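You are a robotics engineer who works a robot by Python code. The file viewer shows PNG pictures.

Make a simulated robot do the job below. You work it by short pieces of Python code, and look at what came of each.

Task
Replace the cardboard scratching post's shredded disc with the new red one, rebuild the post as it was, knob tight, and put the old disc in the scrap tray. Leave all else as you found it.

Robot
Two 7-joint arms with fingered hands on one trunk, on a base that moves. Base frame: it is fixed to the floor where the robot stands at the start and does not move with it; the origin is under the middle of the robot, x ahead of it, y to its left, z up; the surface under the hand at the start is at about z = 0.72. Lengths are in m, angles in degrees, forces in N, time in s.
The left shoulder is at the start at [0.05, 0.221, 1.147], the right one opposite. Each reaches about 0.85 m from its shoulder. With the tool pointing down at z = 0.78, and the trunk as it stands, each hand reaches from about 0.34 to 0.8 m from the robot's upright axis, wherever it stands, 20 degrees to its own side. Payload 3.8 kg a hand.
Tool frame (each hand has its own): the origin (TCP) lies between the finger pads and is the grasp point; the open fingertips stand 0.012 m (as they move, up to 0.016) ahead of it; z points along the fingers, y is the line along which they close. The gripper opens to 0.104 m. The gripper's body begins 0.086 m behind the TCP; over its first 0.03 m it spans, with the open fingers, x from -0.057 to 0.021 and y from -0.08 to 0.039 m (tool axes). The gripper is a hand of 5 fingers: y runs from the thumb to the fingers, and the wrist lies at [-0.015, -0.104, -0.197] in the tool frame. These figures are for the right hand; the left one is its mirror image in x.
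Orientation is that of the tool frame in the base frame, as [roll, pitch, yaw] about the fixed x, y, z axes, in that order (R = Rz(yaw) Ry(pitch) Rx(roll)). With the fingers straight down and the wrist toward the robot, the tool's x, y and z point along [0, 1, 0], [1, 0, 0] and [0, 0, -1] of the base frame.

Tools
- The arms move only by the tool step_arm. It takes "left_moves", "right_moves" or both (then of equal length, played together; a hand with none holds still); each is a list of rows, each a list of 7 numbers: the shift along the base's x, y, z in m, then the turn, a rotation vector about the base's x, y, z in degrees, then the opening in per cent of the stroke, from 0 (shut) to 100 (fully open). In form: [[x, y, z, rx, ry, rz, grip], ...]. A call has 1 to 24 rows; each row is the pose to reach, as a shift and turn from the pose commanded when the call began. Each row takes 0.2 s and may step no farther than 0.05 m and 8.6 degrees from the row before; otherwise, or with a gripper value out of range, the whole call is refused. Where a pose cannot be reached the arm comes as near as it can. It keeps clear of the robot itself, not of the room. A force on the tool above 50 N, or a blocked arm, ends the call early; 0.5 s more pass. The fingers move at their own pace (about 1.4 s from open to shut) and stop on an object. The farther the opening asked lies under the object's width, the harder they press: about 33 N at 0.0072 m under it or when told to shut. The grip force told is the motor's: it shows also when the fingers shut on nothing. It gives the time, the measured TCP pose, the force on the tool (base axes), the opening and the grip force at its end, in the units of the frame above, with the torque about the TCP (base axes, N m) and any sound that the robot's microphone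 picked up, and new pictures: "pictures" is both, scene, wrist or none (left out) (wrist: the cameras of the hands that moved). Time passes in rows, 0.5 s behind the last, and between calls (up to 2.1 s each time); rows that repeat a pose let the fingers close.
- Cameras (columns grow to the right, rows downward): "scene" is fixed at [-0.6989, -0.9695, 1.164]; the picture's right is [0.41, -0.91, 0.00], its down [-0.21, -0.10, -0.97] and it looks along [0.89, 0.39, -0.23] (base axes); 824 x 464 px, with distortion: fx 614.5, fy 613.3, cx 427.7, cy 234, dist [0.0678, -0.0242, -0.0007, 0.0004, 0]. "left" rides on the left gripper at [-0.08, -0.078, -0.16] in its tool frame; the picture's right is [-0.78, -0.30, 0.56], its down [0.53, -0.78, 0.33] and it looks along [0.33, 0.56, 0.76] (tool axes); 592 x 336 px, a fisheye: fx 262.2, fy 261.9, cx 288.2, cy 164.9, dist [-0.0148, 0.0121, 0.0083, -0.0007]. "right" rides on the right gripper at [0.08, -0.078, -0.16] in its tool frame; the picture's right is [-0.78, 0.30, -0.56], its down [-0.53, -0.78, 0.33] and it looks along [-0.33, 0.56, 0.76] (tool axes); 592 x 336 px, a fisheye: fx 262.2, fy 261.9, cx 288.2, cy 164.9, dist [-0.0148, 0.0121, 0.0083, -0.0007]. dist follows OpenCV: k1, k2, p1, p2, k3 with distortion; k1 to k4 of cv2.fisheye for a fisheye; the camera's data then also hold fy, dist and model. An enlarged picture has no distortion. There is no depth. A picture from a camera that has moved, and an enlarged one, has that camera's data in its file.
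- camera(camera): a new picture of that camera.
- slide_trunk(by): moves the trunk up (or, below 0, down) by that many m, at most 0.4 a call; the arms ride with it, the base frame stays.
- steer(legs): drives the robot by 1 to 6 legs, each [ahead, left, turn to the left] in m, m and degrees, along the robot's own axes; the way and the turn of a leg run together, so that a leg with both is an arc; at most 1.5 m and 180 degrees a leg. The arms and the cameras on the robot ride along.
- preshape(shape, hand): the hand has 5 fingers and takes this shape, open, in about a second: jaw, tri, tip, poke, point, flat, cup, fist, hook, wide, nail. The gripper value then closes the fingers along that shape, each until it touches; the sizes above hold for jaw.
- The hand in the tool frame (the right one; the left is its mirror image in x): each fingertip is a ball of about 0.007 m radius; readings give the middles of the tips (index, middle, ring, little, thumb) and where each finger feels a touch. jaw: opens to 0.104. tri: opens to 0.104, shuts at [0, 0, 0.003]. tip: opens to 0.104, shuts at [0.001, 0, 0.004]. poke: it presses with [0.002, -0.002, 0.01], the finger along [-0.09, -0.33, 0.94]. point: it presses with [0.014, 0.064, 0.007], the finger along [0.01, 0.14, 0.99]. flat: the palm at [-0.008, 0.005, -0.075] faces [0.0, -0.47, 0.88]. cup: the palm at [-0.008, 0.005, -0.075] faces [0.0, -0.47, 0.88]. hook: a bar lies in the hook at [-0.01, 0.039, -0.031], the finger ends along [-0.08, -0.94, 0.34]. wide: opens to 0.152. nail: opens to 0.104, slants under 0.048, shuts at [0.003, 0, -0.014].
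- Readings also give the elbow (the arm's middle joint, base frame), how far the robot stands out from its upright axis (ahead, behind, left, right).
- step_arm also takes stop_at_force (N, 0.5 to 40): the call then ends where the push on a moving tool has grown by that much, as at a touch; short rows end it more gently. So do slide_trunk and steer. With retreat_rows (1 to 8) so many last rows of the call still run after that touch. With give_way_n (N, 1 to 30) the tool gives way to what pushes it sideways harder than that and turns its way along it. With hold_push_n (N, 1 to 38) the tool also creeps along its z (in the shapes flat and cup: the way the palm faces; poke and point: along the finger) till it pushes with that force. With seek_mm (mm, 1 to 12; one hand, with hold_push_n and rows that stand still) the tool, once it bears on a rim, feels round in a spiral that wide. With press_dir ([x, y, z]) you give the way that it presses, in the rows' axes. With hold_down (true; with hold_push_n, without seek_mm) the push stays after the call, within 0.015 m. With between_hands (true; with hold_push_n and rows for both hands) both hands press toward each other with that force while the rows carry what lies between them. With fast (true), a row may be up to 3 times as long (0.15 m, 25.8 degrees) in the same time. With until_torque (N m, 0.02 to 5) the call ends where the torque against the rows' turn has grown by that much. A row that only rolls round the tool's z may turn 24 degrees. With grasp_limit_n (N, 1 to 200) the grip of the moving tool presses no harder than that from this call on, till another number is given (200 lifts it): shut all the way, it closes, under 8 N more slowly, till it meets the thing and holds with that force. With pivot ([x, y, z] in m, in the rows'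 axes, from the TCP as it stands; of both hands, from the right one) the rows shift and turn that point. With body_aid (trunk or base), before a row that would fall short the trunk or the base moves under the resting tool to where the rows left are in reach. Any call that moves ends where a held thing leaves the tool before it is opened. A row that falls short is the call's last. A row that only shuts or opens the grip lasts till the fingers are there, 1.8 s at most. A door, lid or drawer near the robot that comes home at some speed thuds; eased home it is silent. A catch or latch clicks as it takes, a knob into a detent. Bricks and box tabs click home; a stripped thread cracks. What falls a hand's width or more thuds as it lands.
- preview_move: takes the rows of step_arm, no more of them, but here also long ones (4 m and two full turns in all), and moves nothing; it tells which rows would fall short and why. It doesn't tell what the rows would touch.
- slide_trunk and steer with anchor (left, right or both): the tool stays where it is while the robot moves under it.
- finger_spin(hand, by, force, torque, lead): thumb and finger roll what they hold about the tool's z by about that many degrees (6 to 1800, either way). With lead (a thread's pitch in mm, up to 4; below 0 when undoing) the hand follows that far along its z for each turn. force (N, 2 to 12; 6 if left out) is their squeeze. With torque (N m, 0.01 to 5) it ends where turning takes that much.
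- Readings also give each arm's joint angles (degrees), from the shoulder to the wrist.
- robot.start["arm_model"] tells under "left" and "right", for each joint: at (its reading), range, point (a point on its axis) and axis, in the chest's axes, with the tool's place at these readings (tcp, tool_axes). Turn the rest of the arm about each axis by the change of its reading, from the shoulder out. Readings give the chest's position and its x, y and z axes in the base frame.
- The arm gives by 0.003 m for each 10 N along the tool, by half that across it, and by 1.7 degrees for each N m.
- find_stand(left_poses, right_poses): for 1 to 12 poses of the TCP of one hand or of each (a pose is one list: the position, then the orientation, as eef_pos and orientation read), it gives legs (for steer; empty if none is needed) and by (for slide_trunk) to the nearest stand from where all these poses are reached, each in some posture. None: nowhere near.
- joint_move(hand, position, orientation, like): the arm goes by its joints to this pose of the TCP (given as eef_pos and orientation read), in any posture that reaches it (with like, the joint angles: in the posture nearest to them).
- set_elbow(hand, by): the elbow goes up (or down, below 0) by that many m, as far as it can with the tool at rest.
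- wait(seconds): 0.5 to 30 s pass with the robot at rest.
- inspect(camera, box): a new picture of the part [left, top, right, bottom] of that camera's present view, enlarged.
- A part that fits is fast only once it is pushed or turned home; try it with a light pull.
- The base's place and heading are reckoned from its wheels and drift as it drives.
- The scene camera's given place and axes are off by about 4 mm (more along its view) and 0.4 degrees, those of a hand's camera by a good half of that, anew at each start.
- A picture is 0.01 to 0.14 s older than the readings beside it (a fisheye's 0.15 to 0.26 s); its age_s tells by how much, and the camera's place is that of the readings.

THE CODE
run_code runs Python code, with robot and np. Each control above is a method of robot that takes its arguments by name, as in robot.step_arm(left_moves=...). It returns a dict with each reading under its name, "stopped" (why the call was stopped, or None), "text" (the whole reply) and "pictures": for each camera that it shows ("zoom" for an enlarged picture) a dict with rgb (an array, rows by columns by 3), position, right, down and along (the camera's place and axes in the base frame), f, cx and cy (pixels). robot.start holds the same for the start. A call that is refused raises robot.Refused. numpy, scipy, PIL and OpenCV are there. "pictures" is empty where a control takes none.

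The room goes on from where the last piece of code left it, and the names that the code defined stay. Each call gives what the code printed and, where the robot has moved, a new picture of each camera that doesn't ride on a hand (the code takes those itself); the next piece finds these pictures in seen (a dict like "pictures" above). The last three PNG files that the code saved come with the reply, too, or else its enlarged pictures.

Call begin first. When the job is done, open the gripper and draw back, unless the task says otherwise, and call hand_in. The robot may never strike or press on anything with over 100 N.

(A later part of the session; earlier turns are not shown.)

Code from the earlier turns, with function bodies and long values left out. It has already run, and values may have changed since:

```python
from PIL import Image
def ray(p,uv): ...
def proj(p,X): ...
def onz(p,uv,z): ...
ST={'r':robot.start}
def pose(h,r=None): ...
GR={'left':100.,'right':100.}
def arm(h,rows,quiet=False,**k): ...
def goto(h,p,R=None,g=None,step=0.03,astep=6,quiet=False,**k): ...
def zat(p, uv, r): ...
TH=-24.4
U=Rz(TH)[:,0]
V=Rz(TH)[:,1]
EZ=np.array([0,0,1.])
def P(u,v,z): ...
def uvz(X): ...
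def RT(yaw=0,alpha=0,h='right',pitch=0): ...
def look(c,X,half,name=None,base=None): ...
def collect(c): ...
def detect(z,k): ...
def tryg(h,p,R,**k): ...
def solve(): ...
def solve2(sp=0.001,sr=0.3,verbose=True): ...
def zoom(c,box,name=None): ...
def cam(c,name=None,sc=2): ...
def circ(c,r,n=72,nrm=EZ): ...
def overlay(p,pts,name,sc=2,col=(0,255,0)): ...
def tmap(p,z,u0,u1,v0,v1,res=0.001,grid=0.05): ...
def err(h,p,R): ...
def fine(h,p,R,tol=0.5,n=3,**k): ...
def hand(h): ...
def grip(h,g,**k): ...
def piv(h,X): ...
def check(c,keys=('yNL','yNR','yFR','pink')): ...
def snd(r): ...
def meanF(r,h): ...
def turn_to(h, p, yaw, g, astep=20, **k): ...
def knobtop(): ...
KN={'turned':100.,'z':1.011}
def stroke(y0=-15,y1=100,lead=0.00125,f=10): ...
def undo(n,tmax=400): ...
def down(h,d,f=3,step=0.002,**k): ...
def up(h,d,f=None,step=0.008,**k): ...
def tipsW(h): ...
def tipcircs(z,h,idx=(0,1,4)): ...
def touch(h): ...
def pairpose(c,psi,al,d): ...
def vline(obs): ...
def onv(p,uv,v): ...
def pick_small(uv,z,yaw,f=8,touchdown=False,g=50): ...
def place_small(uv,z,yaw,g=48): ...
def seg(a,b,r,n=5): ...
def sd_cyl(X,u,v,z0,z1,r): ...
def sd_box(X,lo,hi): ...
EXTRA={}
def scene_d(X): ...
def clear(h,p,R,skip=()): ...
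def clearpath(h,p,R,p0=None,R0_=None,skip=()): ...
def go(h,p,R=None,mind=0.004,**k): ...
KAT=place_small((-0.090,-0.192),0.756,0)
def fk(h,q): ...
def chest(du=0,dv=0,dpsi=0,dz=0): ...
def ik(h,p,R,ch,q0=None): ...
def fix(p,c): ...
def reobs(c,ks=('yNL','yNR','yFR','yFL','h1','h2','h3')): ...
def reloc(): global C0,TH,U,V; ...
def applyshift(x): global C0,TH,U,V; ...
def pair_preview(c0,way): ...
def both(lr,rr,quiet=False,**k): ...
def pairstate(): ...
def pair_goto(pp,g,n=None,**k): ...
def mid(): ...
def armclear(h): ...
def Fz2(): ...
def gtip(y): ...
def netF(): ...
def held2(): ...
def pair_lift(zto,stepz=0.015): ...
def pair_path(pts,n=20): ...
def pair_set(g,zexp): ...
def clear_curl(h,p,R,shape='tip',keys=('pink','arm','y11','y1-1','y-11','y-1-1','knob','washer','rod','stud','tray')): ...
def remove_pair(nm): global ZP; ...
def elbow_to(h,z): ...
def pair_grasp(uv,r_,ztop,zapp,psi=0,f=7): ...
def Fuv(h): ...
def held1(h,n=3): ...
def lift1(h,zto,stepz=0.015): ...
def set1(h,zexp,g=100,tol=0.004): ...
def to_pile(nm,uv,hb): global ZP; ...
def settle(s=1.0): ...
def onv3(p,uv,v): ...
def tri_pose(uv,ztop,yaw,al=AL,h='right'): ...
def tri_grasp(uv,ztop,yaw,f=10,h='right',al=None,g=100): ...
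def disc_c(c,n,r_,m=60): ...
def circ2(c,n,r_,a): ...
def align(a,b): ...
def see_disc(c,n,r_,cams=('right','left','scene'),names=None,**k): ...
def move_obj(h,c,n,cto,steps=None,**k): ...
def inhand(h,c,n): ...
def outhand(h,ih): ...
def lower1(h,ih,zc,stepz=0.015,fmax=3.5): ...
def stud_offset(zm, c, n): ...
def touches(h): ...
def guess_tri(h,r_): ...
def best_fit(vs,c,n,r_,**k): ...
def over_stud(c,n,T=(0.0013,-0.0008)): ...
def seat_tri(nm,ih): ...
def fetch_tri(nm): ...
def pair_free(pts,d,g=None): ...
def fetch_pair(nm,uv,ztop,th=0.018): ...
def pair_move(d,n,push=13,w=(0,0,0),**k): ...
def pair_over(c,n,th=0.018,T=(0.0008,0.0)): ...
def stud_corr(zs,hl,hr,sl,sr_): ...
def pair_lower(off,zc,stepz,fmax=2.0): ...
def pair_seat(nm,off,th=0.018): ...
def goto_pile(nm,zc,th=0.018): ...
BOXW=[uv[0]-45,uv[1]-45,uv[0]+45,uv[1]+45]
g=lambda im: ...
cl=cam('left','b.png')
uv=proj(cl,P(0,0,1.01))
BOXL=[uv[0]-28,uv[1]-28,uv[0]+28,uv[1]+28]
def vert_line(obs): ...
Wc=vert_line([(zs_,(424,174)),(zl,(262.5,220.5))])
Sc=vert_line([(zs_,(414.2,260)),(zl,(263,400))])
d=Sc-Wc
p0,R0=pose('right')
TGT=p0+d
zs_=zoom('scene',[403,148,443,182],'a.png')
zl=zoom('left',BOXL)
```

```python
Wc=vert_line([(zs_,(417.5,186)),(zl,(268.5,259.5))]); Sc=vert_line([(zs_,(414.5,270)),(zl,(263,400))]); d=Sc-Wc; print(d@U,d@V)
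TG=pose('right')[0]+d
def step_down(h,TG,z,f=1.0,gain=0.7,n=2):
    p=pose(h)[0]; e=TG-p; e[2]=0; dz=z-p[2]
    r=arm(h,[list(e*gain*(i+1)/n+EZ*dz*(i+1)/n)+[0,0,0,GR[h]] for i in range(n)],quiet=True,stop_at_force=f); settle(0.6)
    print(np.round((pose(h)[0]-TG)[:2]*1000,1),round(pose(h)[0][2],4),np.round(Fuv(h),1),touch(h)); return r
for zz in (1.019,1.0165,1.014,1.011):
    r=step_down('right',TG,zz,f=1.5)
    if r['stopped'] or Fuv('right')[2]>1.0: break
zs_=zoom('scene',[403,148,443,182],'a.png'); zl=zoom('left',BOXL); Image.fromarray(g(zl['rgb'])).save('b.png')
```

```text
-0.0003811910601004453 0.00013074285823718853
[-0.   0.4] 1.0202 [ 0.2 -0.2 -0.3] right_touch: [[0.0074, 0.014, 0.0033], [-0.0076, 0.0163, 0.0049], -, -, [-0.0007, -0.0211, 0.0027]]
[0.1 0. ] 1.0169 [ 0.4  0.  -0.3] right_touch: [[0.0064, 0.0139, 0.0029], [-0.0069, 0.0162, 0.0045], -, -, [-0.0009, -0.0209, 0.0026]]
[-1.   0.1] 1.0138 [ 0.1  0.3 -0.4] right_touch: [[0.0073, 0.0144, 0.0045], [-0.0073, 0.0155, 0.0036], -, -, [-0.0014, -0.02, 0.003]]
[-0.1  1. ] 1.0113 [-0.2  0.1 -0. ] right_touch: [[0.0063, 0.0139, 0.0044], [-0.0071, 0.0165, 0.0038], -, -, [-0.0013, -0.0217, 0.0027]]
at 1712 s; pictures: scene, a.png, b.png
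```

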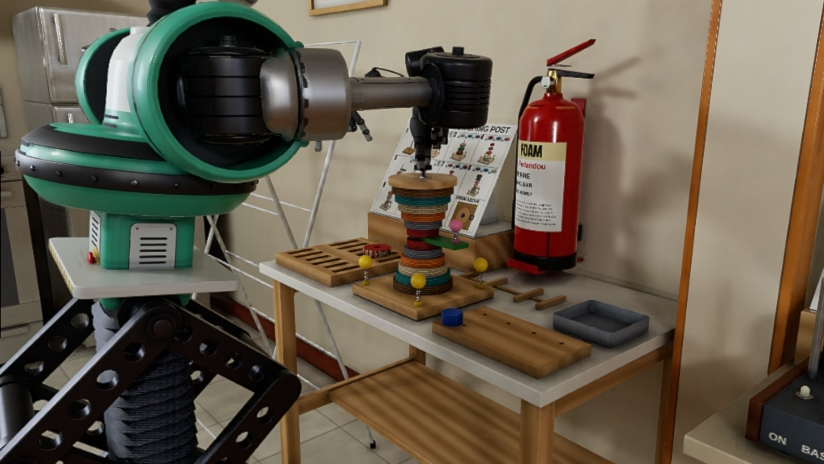

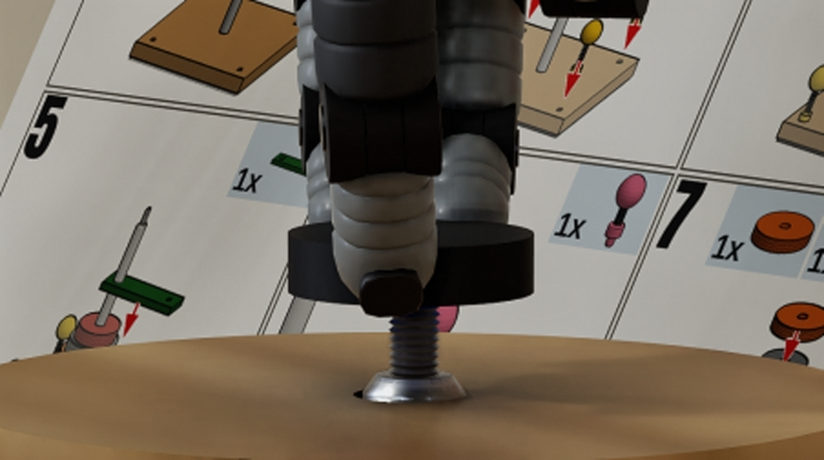

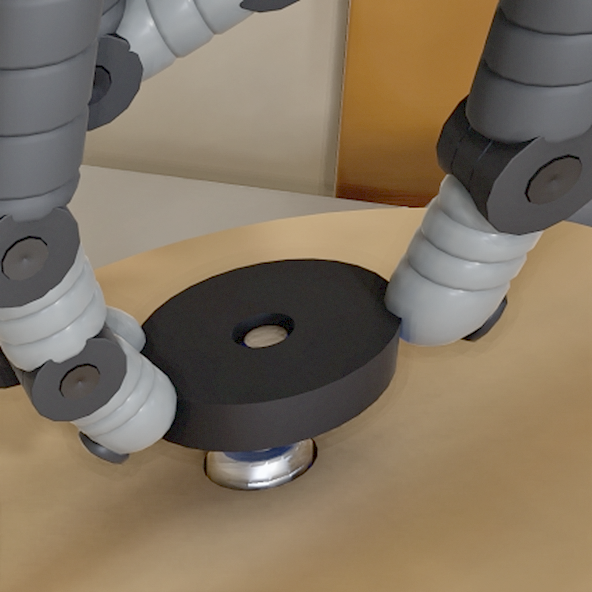

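```python
for zz in (1.007,1.003,0.9995,0.997,0.995,0.993):
    r=step_down('right',TG,zz,f=2.0,gain=0.5)
    if r['stopped'] or Fuv('right')[2]>1.0: break
zs_=zoom('scene',[403,148,443,182],'a.png')
if pose('right')[0][2]<0.999:
    grip('right',46,quiet=True); settle(0.5); up('right',0.05,quiet=True); settle(0.8)
    zs2=zoom('scene',[403,148,443,182],'b.png'); zl=zoom('left',BOXL); Image.fromarray(g(zl['rgb'])).save('c.png')
```

```text
[1.4 0.5] 1.0062 [-0.1  0.1  0.2] right_touch: [[0.0064, 0.0137, 0.0039], [-0.0072, 0.0161, 0.0039], -, -, [-0.0008, -0.0206, 0.0031]]
[ 0.3 -1.4] 1.0023 [-0.   0.5  0.3] right_touch: [[0.0077, 0.0143, 0.0046], [-0.0067, 0.0161, 0.0044], -, -, [-0.0012, -0.0209, 0.0031]]
[-0.8  1.1] 0.9988 [0.3 0.2 0.1] right_touch: [[0.007, 0.0136, 0.0038], [-0.0069, 0.0159, 0.0044], -, -, [-0.0016, -0.0217, 0.003]]
[-0.6 -1. ] 0.9998 [-0.2 -0.1  0.1] right_touch: [[0.0071, 0.0141, 0.0041], [-0.0065, 0.0159, 0.0043], -, -, [-0.0006, -0.0212, 0.0028]]
right t 1722.1 stop: stopped in row 2 (right hand): the force on the tool changed by as much as was asked; the commanded pose now lies on the row's line, as far along as the tool got p [0.4704, -0.435, 0.9978] o [180.0, 0.1, 110.6] F [-0.2, 0.7, -0.3] T [0.01, 0.0, -0.02] w 0.0304 ff 5.7
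    right_touch: [[0.0071, 0.0139, 0.0033], [-0.0072, 0.0165, 0.0041], -, -, [-0.0003, -0.0213, 0.0034]] | right joints allow a turn about the tool's z of: [100.0, -60.0] | stopped in row 2 (right hand): the force on the tool changed by as much as was asked; the commanded pose now lies on the row's line, as far along as the tool got
[-0.  -1.3] 0.9977 [-0.   0.2  1. ] right_touch: [[0.0065, 0.0142, 0.0036], [-0.007, 0.0164, 0.0039], -, -, [-0.0007, -0.0218, 0.0028]]
at 1729 s; pictures: scene, a.png, b.png, c.png
```

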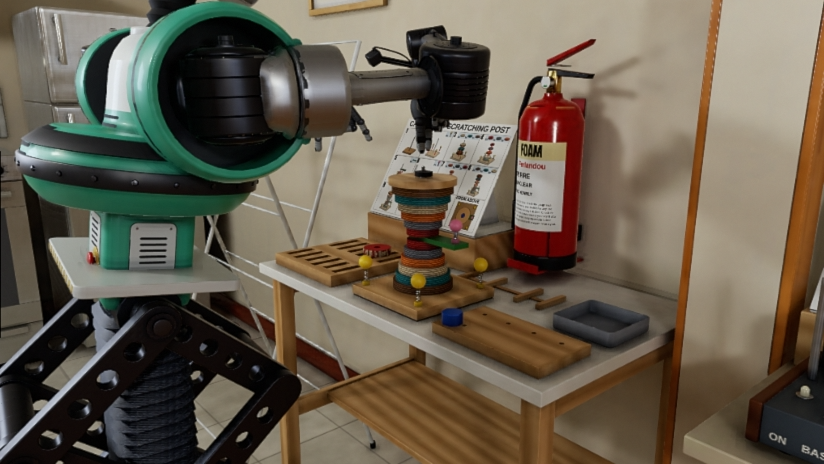

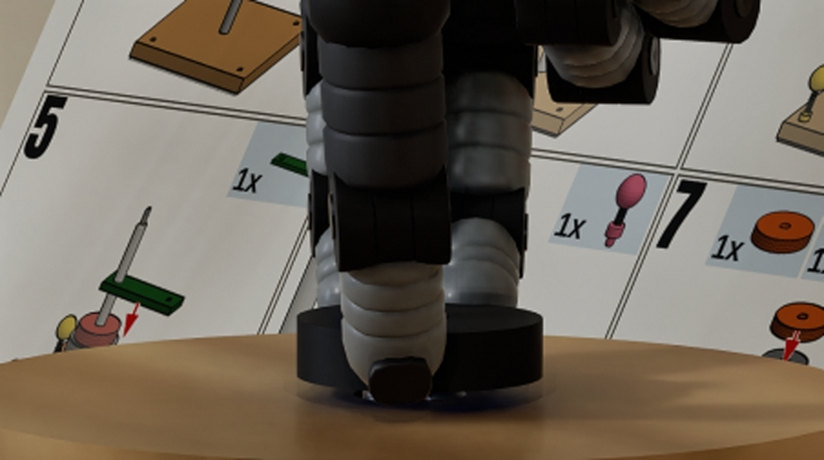

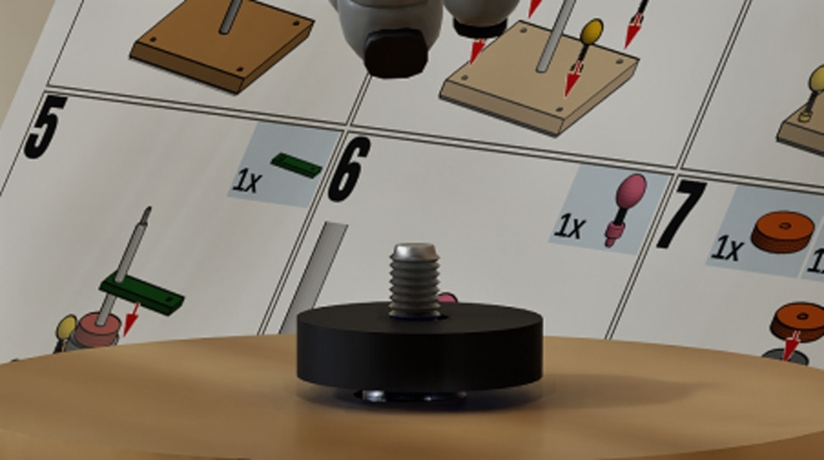

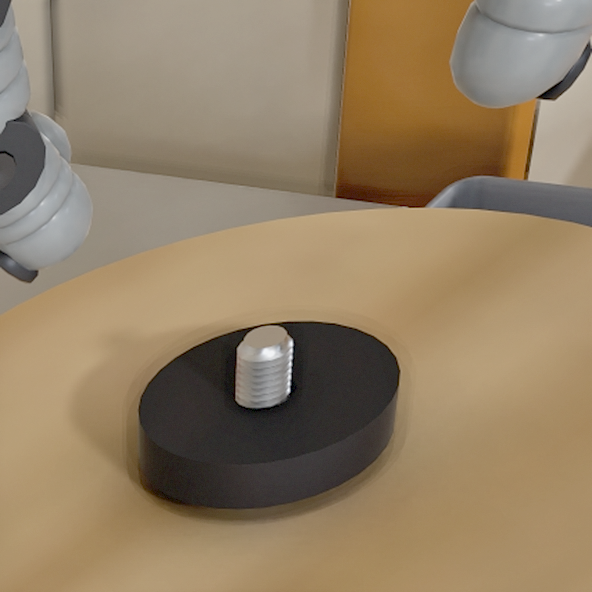

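```python
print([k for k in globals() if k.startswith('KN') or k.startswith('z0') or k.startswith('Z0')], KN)
for y in (-60,-45,-30,-15,90,100,110,120,135):
    p0,R0=pose('right'); rows=[[0,0,-0.035,0,0,0,50]]; dy=y-45; n=int(np.ceil(abs(dy)/20))
    rows+=[[0,0,-0.035,0,0,dy*(i+1)/n,50] for i in range(n)]
    t=robot.preview_move(right_moves=[[float(x) for x in r_] for r_ in rows])['text']; print(y,t[:160].replace('\n',' '))
go('right',P(-0.06,-0.19,1.05),RT(10),g=52); go('right',P(KAT[0],KAT[1],0.93),RT(0)); go('right',P(KAT[0],KAT[1],0.80),RT(0)); settle(0.8)
z=look('right',P(KAT[0],KAT[1],0.76),45,'a.png'); print(proj(z,P(KAT[0],KAT[1],0.7635)))
```

```text
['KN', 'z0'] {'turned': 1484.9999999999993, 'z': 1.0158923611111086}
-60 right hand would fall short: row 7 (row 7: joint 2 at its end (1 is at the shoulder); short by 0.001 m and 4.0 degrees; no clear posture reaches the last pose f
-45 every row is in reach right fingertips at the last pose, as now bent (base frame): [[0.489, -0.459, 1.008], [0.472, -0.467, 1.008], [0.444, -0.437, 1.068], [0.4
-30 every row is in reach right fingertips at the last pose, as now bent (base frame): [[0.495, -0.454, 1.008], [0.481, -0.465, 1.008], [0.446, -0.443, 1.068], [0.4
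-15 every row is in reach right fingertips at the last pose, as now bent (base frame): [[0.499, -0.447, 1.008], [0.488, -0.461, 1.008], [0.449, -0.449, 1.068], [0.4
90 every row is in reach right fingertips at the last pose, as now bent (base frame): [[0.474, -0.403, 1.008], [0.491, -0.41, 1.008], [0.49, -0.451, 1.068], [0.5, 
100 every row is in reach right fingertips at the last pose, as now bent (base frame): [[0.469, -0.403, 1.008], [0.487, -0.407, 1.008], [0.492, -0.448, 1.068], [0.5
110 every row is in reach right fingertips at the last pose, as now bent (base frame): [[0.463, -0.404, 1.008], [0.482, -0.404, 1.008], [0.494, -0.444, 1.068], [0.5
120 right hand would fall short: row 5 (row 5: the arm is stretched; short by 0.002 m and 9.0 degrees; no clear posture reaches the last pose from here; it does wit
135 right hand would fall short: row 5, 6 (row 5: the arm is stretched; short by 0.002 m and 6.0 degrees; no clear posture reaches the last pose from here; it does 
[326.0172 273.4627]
at 1740 s; pictures: scene, a.png
```

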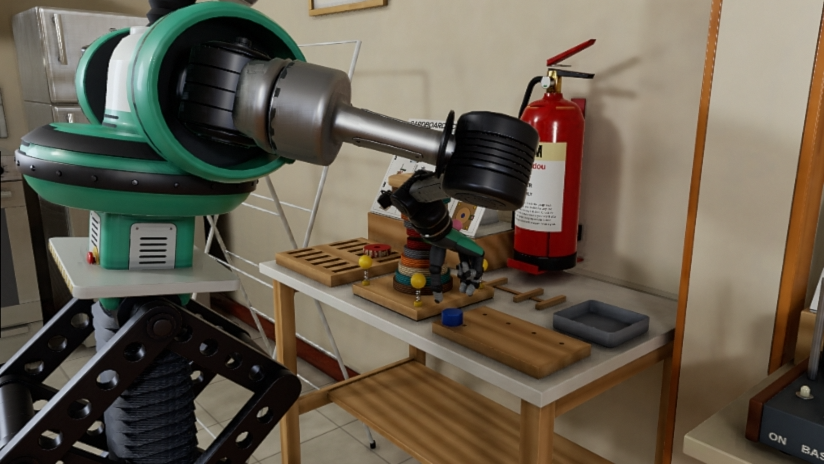

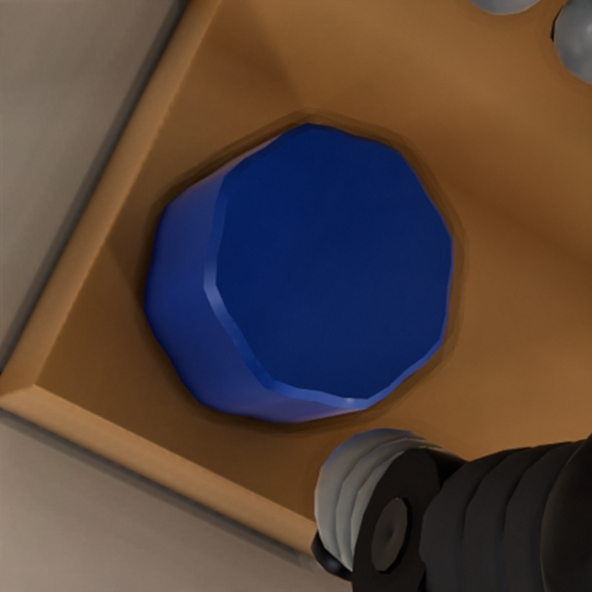

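```python
K0=uvz(onz(z,(334,261),0.7635)); print(K0)
EXTRA.pop('knob',None)
uvk=(K0[0]+0.0005,K0[1]+0.0005); R=RT(0)
go('right',P(*uvk,0.782),R,g=52); fine('right',P(*uvk,0.782),R,tol=1.0,n=2)
r=down('right',pose('right')[0][2]-0.7555,f=3,quiet=True); fine('right',P(*uvk,0.7555),R,tol=1.0,n=1)
grip('right',0,grasp_limit_n=10,quiet=True); settle(1.0); hand('right'); print(Fuv('right')); KB=pose('right')[0][2]-0.7415
up('right',0.015,quiet=True,step=0.005); settle(2.0); print(ST['r']['right_grip_width'],touch('right'),KB)
b=cam('right'); uv=proj(b,pose('right')[0]); BOXK=[uv[0]-50,uv[1]-50,uv[0]+50,uv[1]+50]
zA=zoom('right',BOXK,'a.png'); zs_=zoom('scene',[425,285,485,330],'b.png')
```

```text
[-0.0903 -0.1926  0.7635]
fine err [ 0.3 -1.9 -1.1] [-0.04 -0.09 -0.03]
fine err [ 0.9 -0.8 -0.2] [-0.04 -0.09 -0.03]
right tcp [-0.0908 -0.1917  0.7557] w 0.0328 ff 10.6
 tips uvz [[-0.0682, -0.1827, 0.7524], [-0.0677, -0.1999, 0.7512], [-0.0965, -0.2165, 0.819], [-0.0965, -0.228, 0.8254], [-0.1159, -0.1916, 0.7527]]
  ['right_touch: [[0.0064, 0.0191, 0.0038], [-0.0072, 0.0179, 0.004], -, -, [0.0014, -0.02, 0.0033]]']
[ 0.1308  0.1473 -0.04  ]
0.0322 right_touch: [[0.0068, 0.0181, 0.0044], [-0.0066, 0.0175, 0.0036], -, -, [-0.0002, -0.0207, 0.0031]] 0.01419999999999999
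at 1758 s; pictures: scene, a.png, b.png
```

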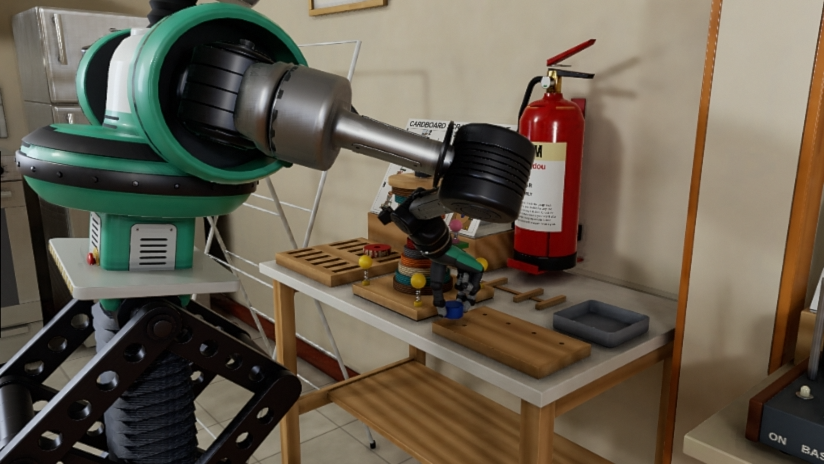

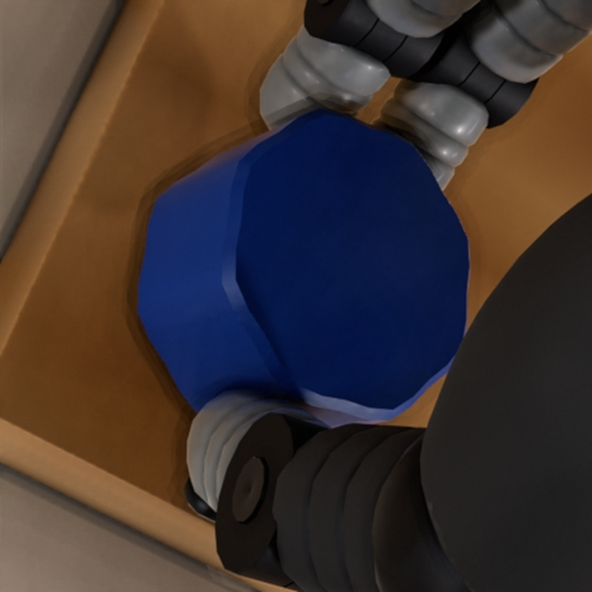

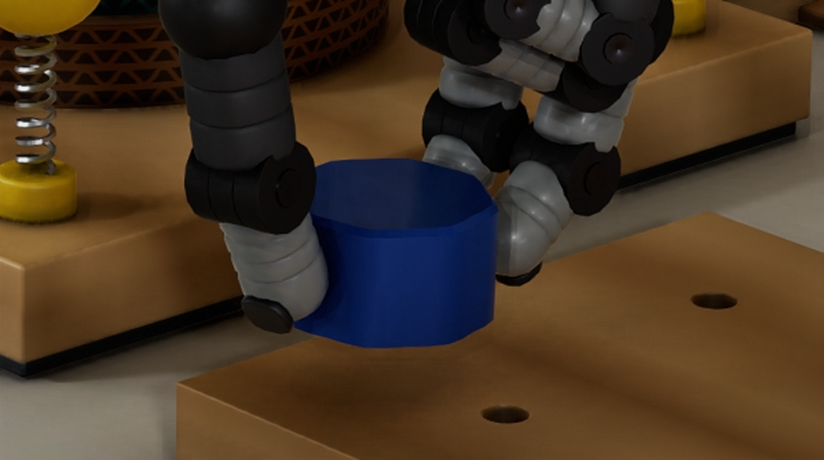

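```python
for p_,R_ in ((P(-0.08,-0.21,0.83),RT(0)),(P(-0.06,-0.22,0.93),RT(5)),(P(-0.04,-0.22,1.05),RT(15)),(P(0.0,0.001,1.05),RT(45))):
    go('right',p_,R_,step=0.012,astep=3); settle(0.5); print(ST['r']['right_grip_width'],touch('right'))
go('right',P(0.0,0.001,1.028),RT(45),step=0.005); settle(0.8)
zB=zoom('right',BOXK); Image.fromarray(np.hstack([g(zA['rgb']),g(zB['rgb'])])).save('c.png')
BOXS=[403,144,443,180]
zs_=zoom('scene',BOXS,'a.png'); zl=zoom('left',BOXL); Image.fromarray(g(zl['rgb'])).save('b.png'); print(uvz(pose('right')[0]))
```

```text
0.0312 right_touch: [[0.0075, 0.0184, 0.004], [-0.0083, 0.0185, 0.0041], -, -, [0.0005, -0.0196, 0.0033]]
0.0316 right_touch: [[0.0072, 0.0185, 0.0036], [-0.0085, 0.018, 0.0039], -, -, [0.0004, -0.0201, 0.0034]]
0.0322 right_touch: [[0.0066, 0.0181, 0.0034], [-0.0078, 0.0177, 0.0039], -, -, [0.0008, -0.0197, 0.0024]]
0.0319 right_touch: [[0.0073, 0.0171, 0.0042], [-0.008, 0.0178, 0.0037], -, -, [0.0, -0.0206, 0.003]]
[-0.0006  0.0004  1.0264]
at 1779 s; pictures: scene, c.png, a.png, b.png
```

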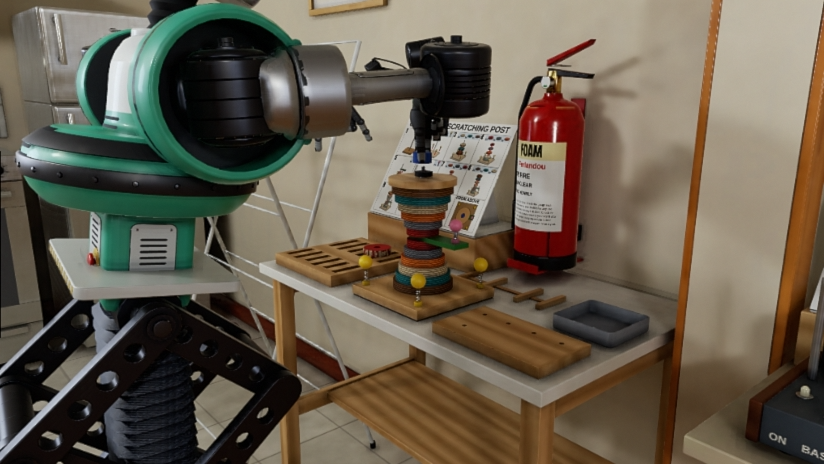

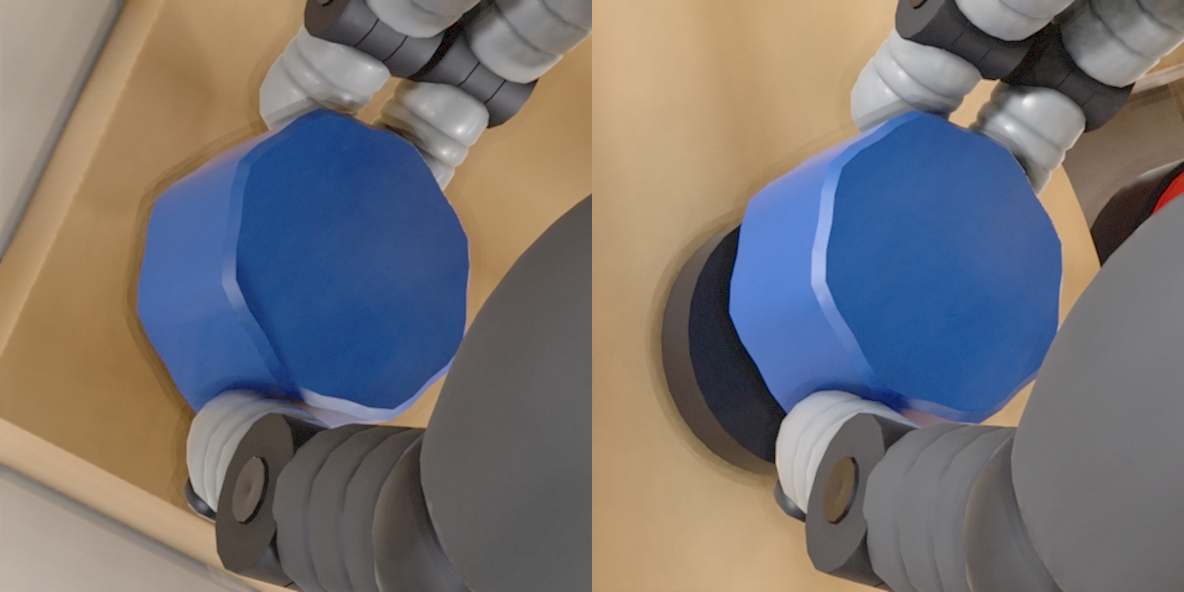

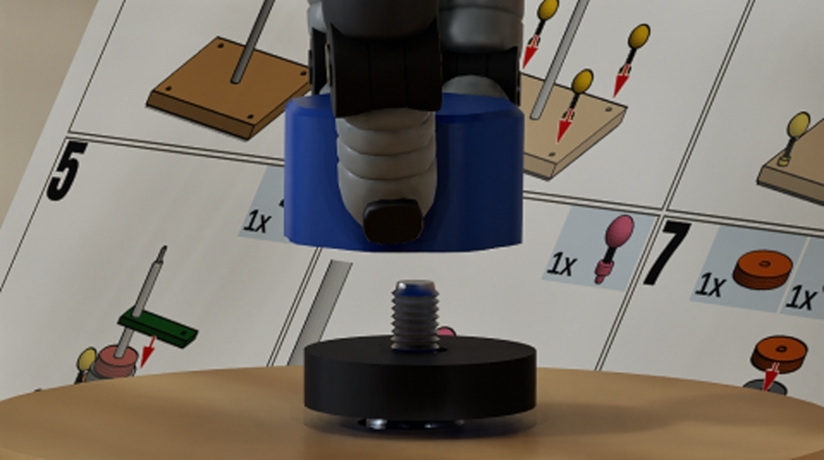

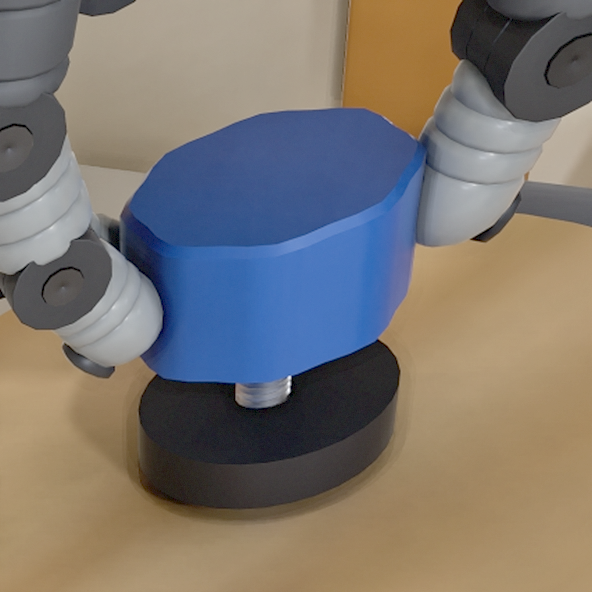

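```python
Wc=vert_line([(zs_,(403.7,235)),(zl,(274,175))]); Sc=vert_line([(zs_,(414.5,310)),(zl,(263,400))]); d=Sc-Wc; print(uvz(Wc),uvz(Sc),d@U,d@V)
TG=pose('right')[0]+d; ROD=Sc.copy(); print('knob in hand', (Wc-pose('right')[0])@pose('right')[1])
r=step_down('right',TG,1.0245,f=2.0,gain=1.0)
zs_=zoom('scene',BOXS,'a.png'); zl=zoom('left',BOXL); Image.fromarray(g(zl['rgb'])).save('b.png')
```

```text
[-0.0007  0.002   1.    ] [0.0003 0.0004 1.    ] 0.000975043708132091 -0.0016920607389109968
knob in hand [0.0013 0.0011 0.0264]
[-0.6  2.1] 1.0243 [ 0.  -0.2 -0.5] right_touch: [[0.0069, 0.0181, 0.004], [-0.0068, 0.0176, 0.0041], -, -, [0.002, -0.0205, 0.0023]]
at 1783 s; pictures: scene, a.png, b.png
```

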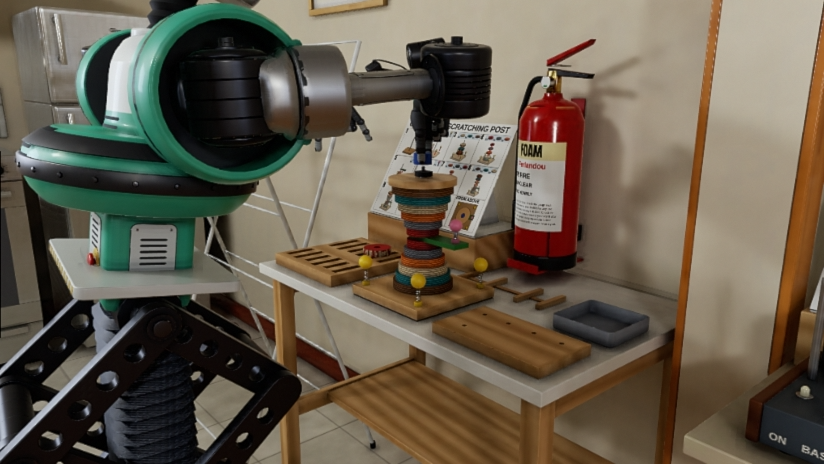

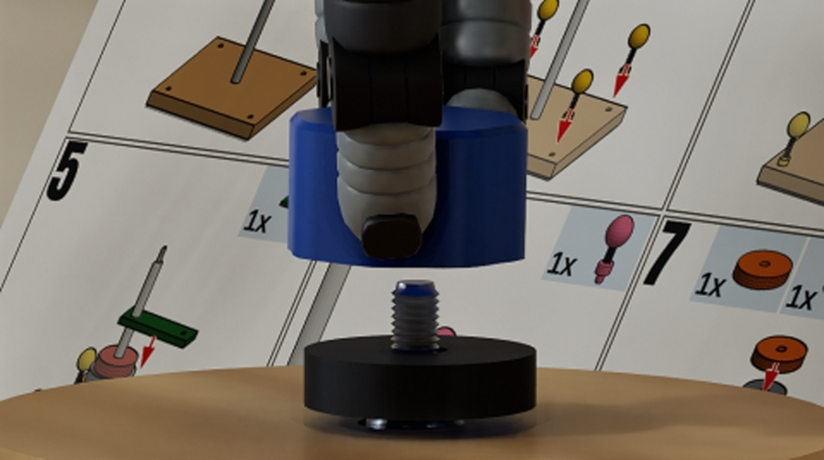

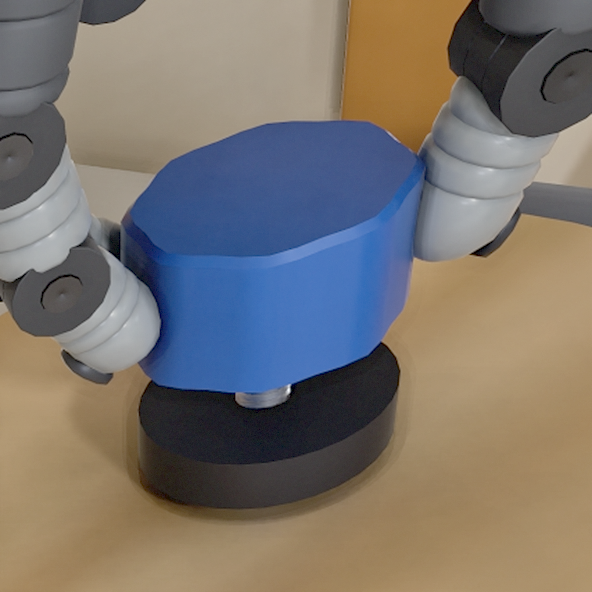

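```python
for i in range(4):
    r=step_down('right',TG,1.0235,f=2.0,gain=0.9)
    if np.linalg.norm((pose('right')[0]-TG)[:2])<0.0008: break
zs_=zoom('scene',BOXS,'a.png'); zl=zoom('left',BOXL); Image.fromarray(g(zl['rgb'])).save('b.png')
```

```text
[0.6 0.4] 1.0251 [ 0.1  0.1 -0.5] right_touch: [[0.0063, 0.0175, 0.0039], [-0.0071, 0.018, 0.0043], -, -, [-0.001, -0.0202, 0.0034]]
at 1787 s; pictures: scene, a.png, b.png
```

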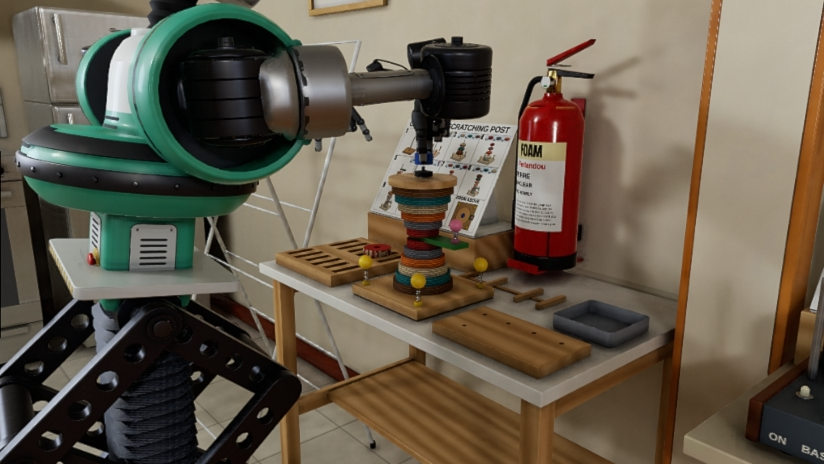

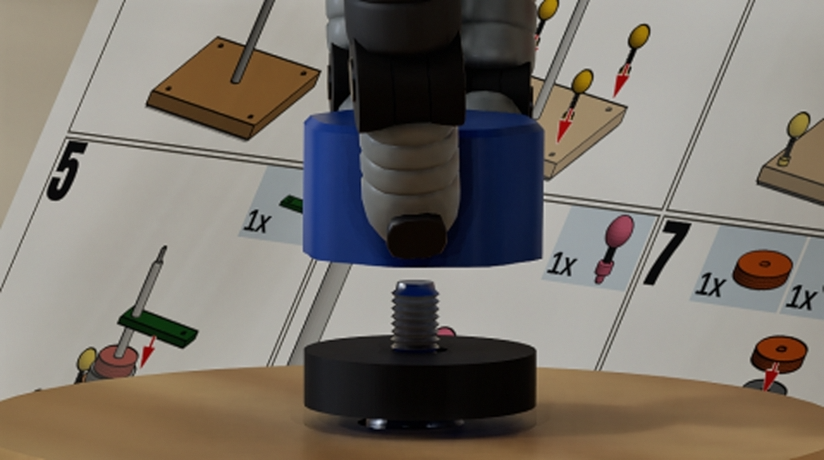

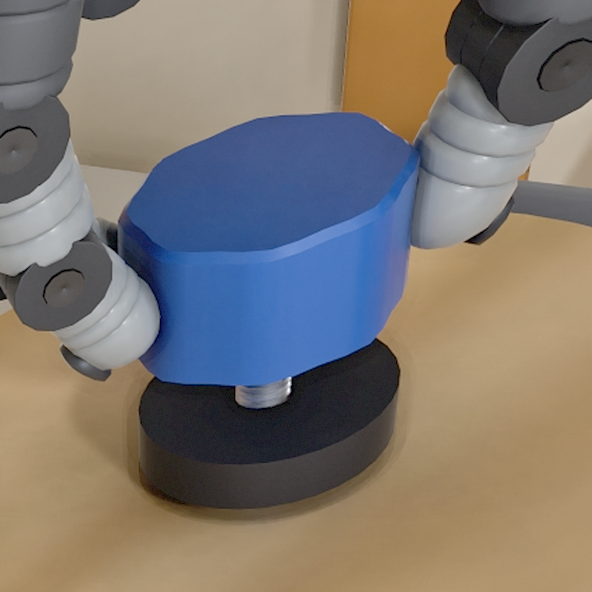

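```python
def knob_x(zs):
    im=zs['rgb'].astype(int); m=(im[...,2]>im[...,0]+15)&(im[...,2]>im[...,1]+8)
    lab,n=ndi.label(m) if 'ndi' in globals() else __import__('scipy.ndimage',fromlist=['label']).label(m)
    sz=np.bincount(lab.ravel())[1:]; big=np.isin(lab,np.where(sz>1500)[0]+1)
    ys,xs=np.where(big); yb=np.percentile(ys,99.5); rows=[y for y in range(int(yb)-60,int(yb)-25)]
    L=np.mean([np.where(big[y])[0].min() for y in rows]); Rr=np.mean([np.where(big[y])[0].max() for y in rows])
    return (L+Rr)/2,np.mean(rows),Rr-L,yb
kx=knob_x(zs_); print(kx)
Wc=vert_line([(zs_,kx[:2]),(zl,(269.5,180))]); d=ROD-Wc; print(d@U,d@V)
arm('right',[list(d*0.5)+[0,0,0,0],list(d-0.001*EZ)+[0,0,0,0]],quiet=True); settle(0.8)
zs_=zoom('scene',BOXS,'a.png'); zl=zoom('left',BOXL); Image.fromarray(g(zl['rgb'])).save('b.png'); print(knob_x(zs_))
```

```text
(np.float64(421.5857142857143), np.float64(222.0), np.float64(239.05714285714288), np.float64(265.0))
-0.0010459951469065486 0.0004087814525361899
(np.float64(410.1857142857143), np.float64(233.0), np.float64(238.59999999999997), np.float64(276.0))
at 1791 s; pictures: scene, a.png, b.png
```

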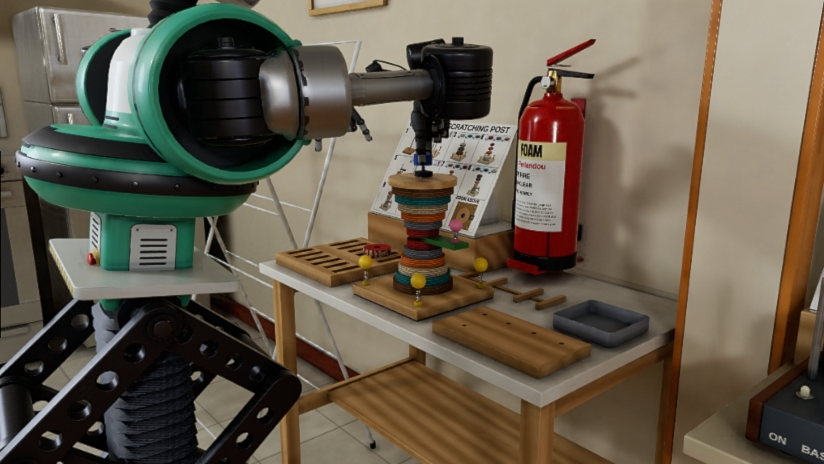

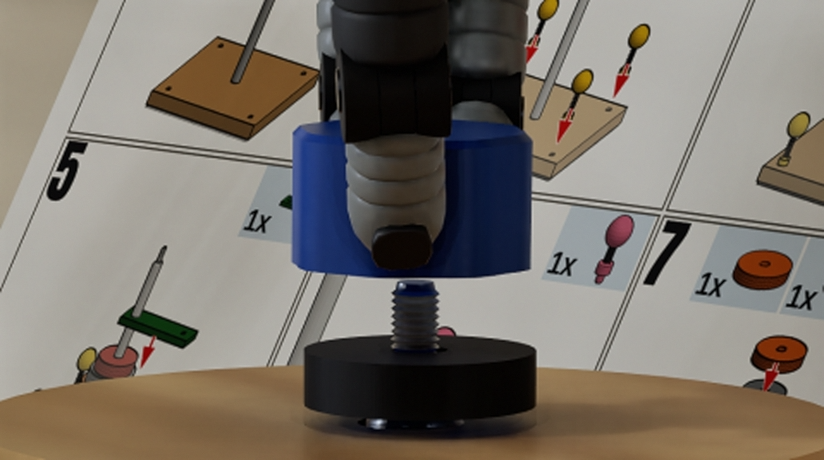

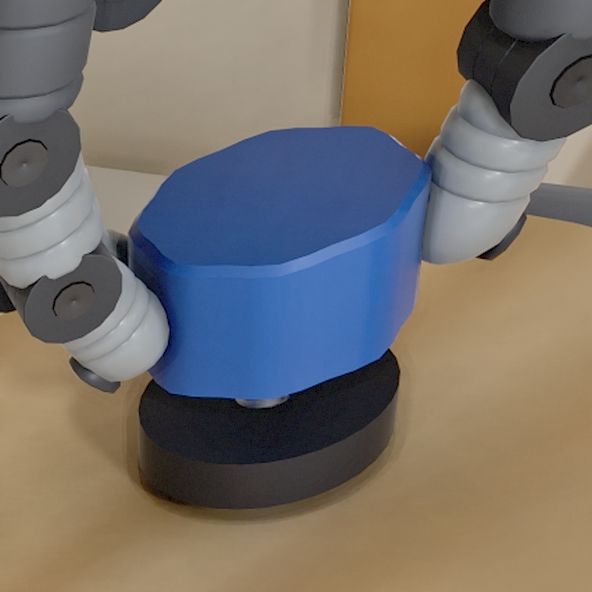

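```python
Wc=vert_line([(zs_,(411.5,233)),(zl,(281,193))]); d=(ROD-Wc)*0.6; print(d@U,d@V)
r=arm('right',[list(d-EZ*0.001*(i+1))+[0,0,0,0] for i in range(10)],stop_at_force=2.5); settle(0.8); print(Fuv('right'),uvz(pose('right')[0]),touch('right'))
zs_=zoom('scene',BOXS,'a.png'); zl=zoom('left',BOXL); Image.fromarray(g(zl['rgb'])).save('b.png'); print(knob_x(zs_), knobtop()[1])
```

```text
0.0005861729421715688 0.00015263471049361602
right t 1795.7 stop: None p [0.4686, -0.4363, 1.0134] o [-179.9, 0.1, 110.7] F [-0.9, 0.3, 1.1] T [0.03, 0.04, 0.0] w 0.0314 ff 10.1
    right_touch: [[0.0072, 0.0184, 0.0042], [-0.0071, 0.0171, 0.004], -, -, [-0.0001, -0.0192, 0.0026]] | right joints allow a turn about the tool's z of: [100.0, -60.0]
[-1.5409  0.4424  0.6   ] [-0.0004 -0.0013  1.0135] right_touch: [[0.0068, 0.0176, 0.0042], [-0.0072, 0.0179, 0.0044], -, -, [-0.0003, -0.019, 0.0032]]
(np.float64(414.5285714285714), np.float64(292.0), np.float64(237.05714285714282), np.float64(335.0)) None
at 1798 s; pictures: scene, a.png, b.png
```

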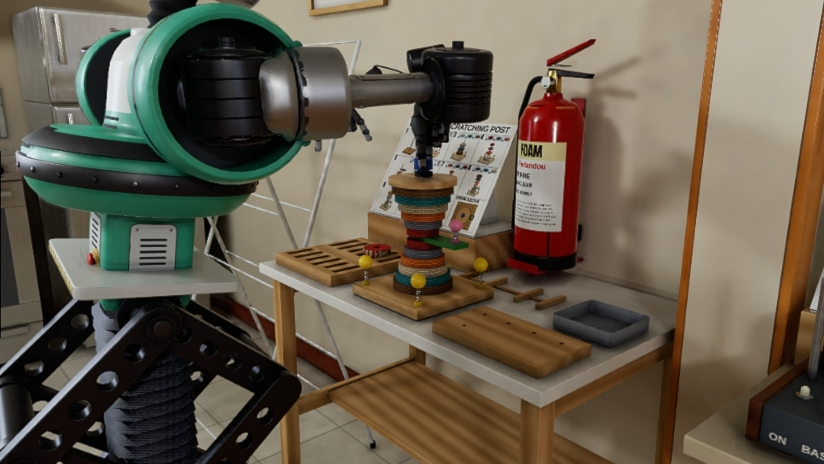

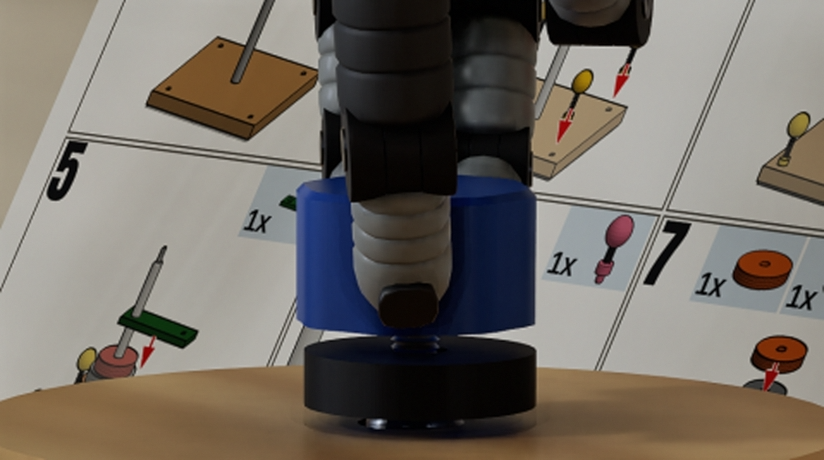

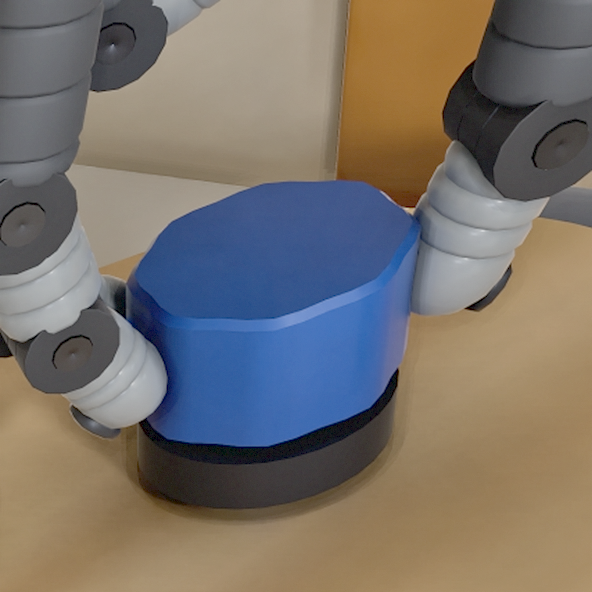

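```python
def yawnow(h='right'):
    R_=pose(h)[1]; return (np.degrees(np.arctan2(R_[1,1],R_[0,1]))-TH+180)%360-180
def kgap():
    z=zoom('scene',BOXS); k=knob_x(z); return z,k[3]
def kturn(a,n=None,push=3,tq=0.25,c=np.zeros(3)):
    n=n or int(np.ceil(abs(a)/6)); k={}
    if push: k['hold_push_n']=push
    if tq: k['until_torque']=tq
    y0=yawnow(); r=arm('right',[list(c*(i+1)/n)+[0,0,a*(i+1)/n,0] for i in range(n)],quiet=True,**k); s=snd(r); T=r['right_torque']; st=r['stopped']
    r=settle(0.6); print('yaw',round(y0,1),'->',round(yawnow(),1),'F',np.round(Fuv('right'),1),'T',T,r['right_torque'],'z',pose('right')[0][2],'w',r['right_grip_width'],s,st)
    return st
F=meanF(ST['r'],'right')
kturn(48,c=np.clip(F*[1,1,0]*0.0003,-0.001,0.001)); z1,k1=kgap(); print(k1)
Image.fromarray(z1['rgb']).save('a.png')
```

```text
right t 1801.2 stop: stopped in row 4 (right hand): the torque grew by the amount asked; the commanded pose is now the measured one p [0.4698, -0.4382, 1.0145] o [-180.0, 0.1, 127.3] F [-1.5, 0.6, -1.4] T [-0.02, -0.03, -0.3] w 0.0306 ff 9.7
    right_touch: [[0.0075, 0.0184, 0.0042], [-0.0058, 0.0183, 0.0037], -, -, [0.0037, -0.0192, 0.0038]] | right joints allow a turn about the tool's z of: [120.0, -40.0] | stopped in row 4 (right hand): the torque grew by the amount asked; the commanded pose is now the measured one
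yaw 45.1 -> 61.7 F [-2.   0.3 -0.6] T [-0.02, -0.03, -0.3] [0.0, -0.01, -0.3] z 1.0145 w 0.0305 [] stopped in row 4 (right hand): the torque grew by the amount asked; the commanded pose is now the measured one
335.0
at 1802 s; pictures: scene, a.png
```

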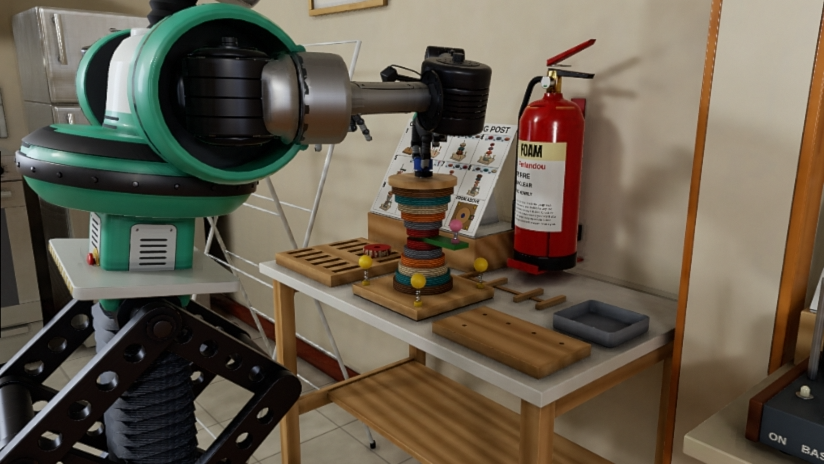

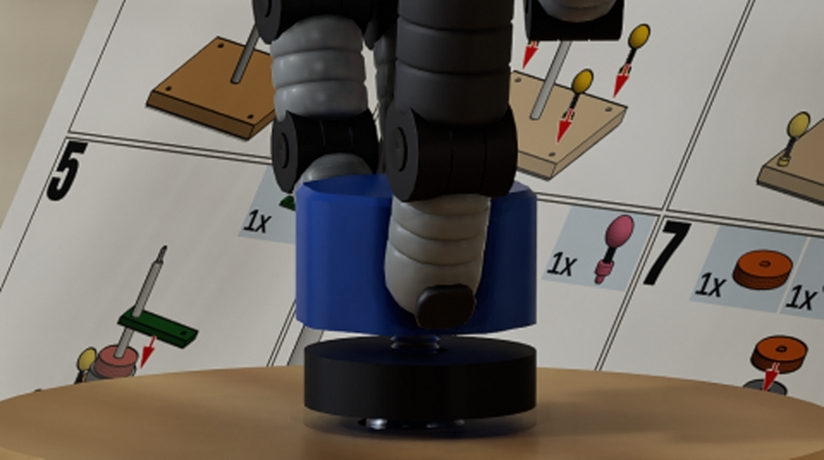

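```python
st=kturn(-16,push=None,tq=None)
for i in range(3):
    F=meanF(ST['r'],'right')
    st=kturn(-20,push=2,tq=0.2,c=np.clip(F*[1,1,0]*0.0002,-0.001,0.001))
    if st: break
z1,k1=kgap(); print(k1); Image.fromarray(z1['rgb']).save('a.png');  zl=zoom('left',BOXL); Image.fromarray(g(zl['rgb'])).save('b.png'); check('scene')
```

```text
yaw 61.7 -> 46.3 F [-3.9  1.3 -1.7] T [0.04, -0.03, 0.04] [0.04, -0.02, 0.01] z 1.0152 w 0.0305 [] None
yaw 46.3 -> 26.3 F [-0.8  0.1  2.4] T [0.04, 0.0, 0.01] [-0.03, 0.02, 0.06] z 1.0144 w 0.0305 [] None
yaw 26.3 -> 6.1 F [-0.7 -0.6  0.8] T [-0.01, -0.02, 0.04] [0.01, -0.05, 0.08] z 1.0134 w 0.0314 [] None
yaw 6.1 -> -13.8 F [-0.7 -1.1  1.2] T [-0.04, -0.02, 0.08] [-0.05, 0.03, 0.02] z 1.0134 w 0.0309 [] None
337.0
  scene yNL off mm [-0.  0.  0.]
  scene yNR off mm [-0.   0.   0.1]
  scene yFR off mm [ 0.  -0.   0.1]
  scene pink off mm [-1.   0.9 -0.2]
at 1814 s; pictures: scene, a.png, b.png
```

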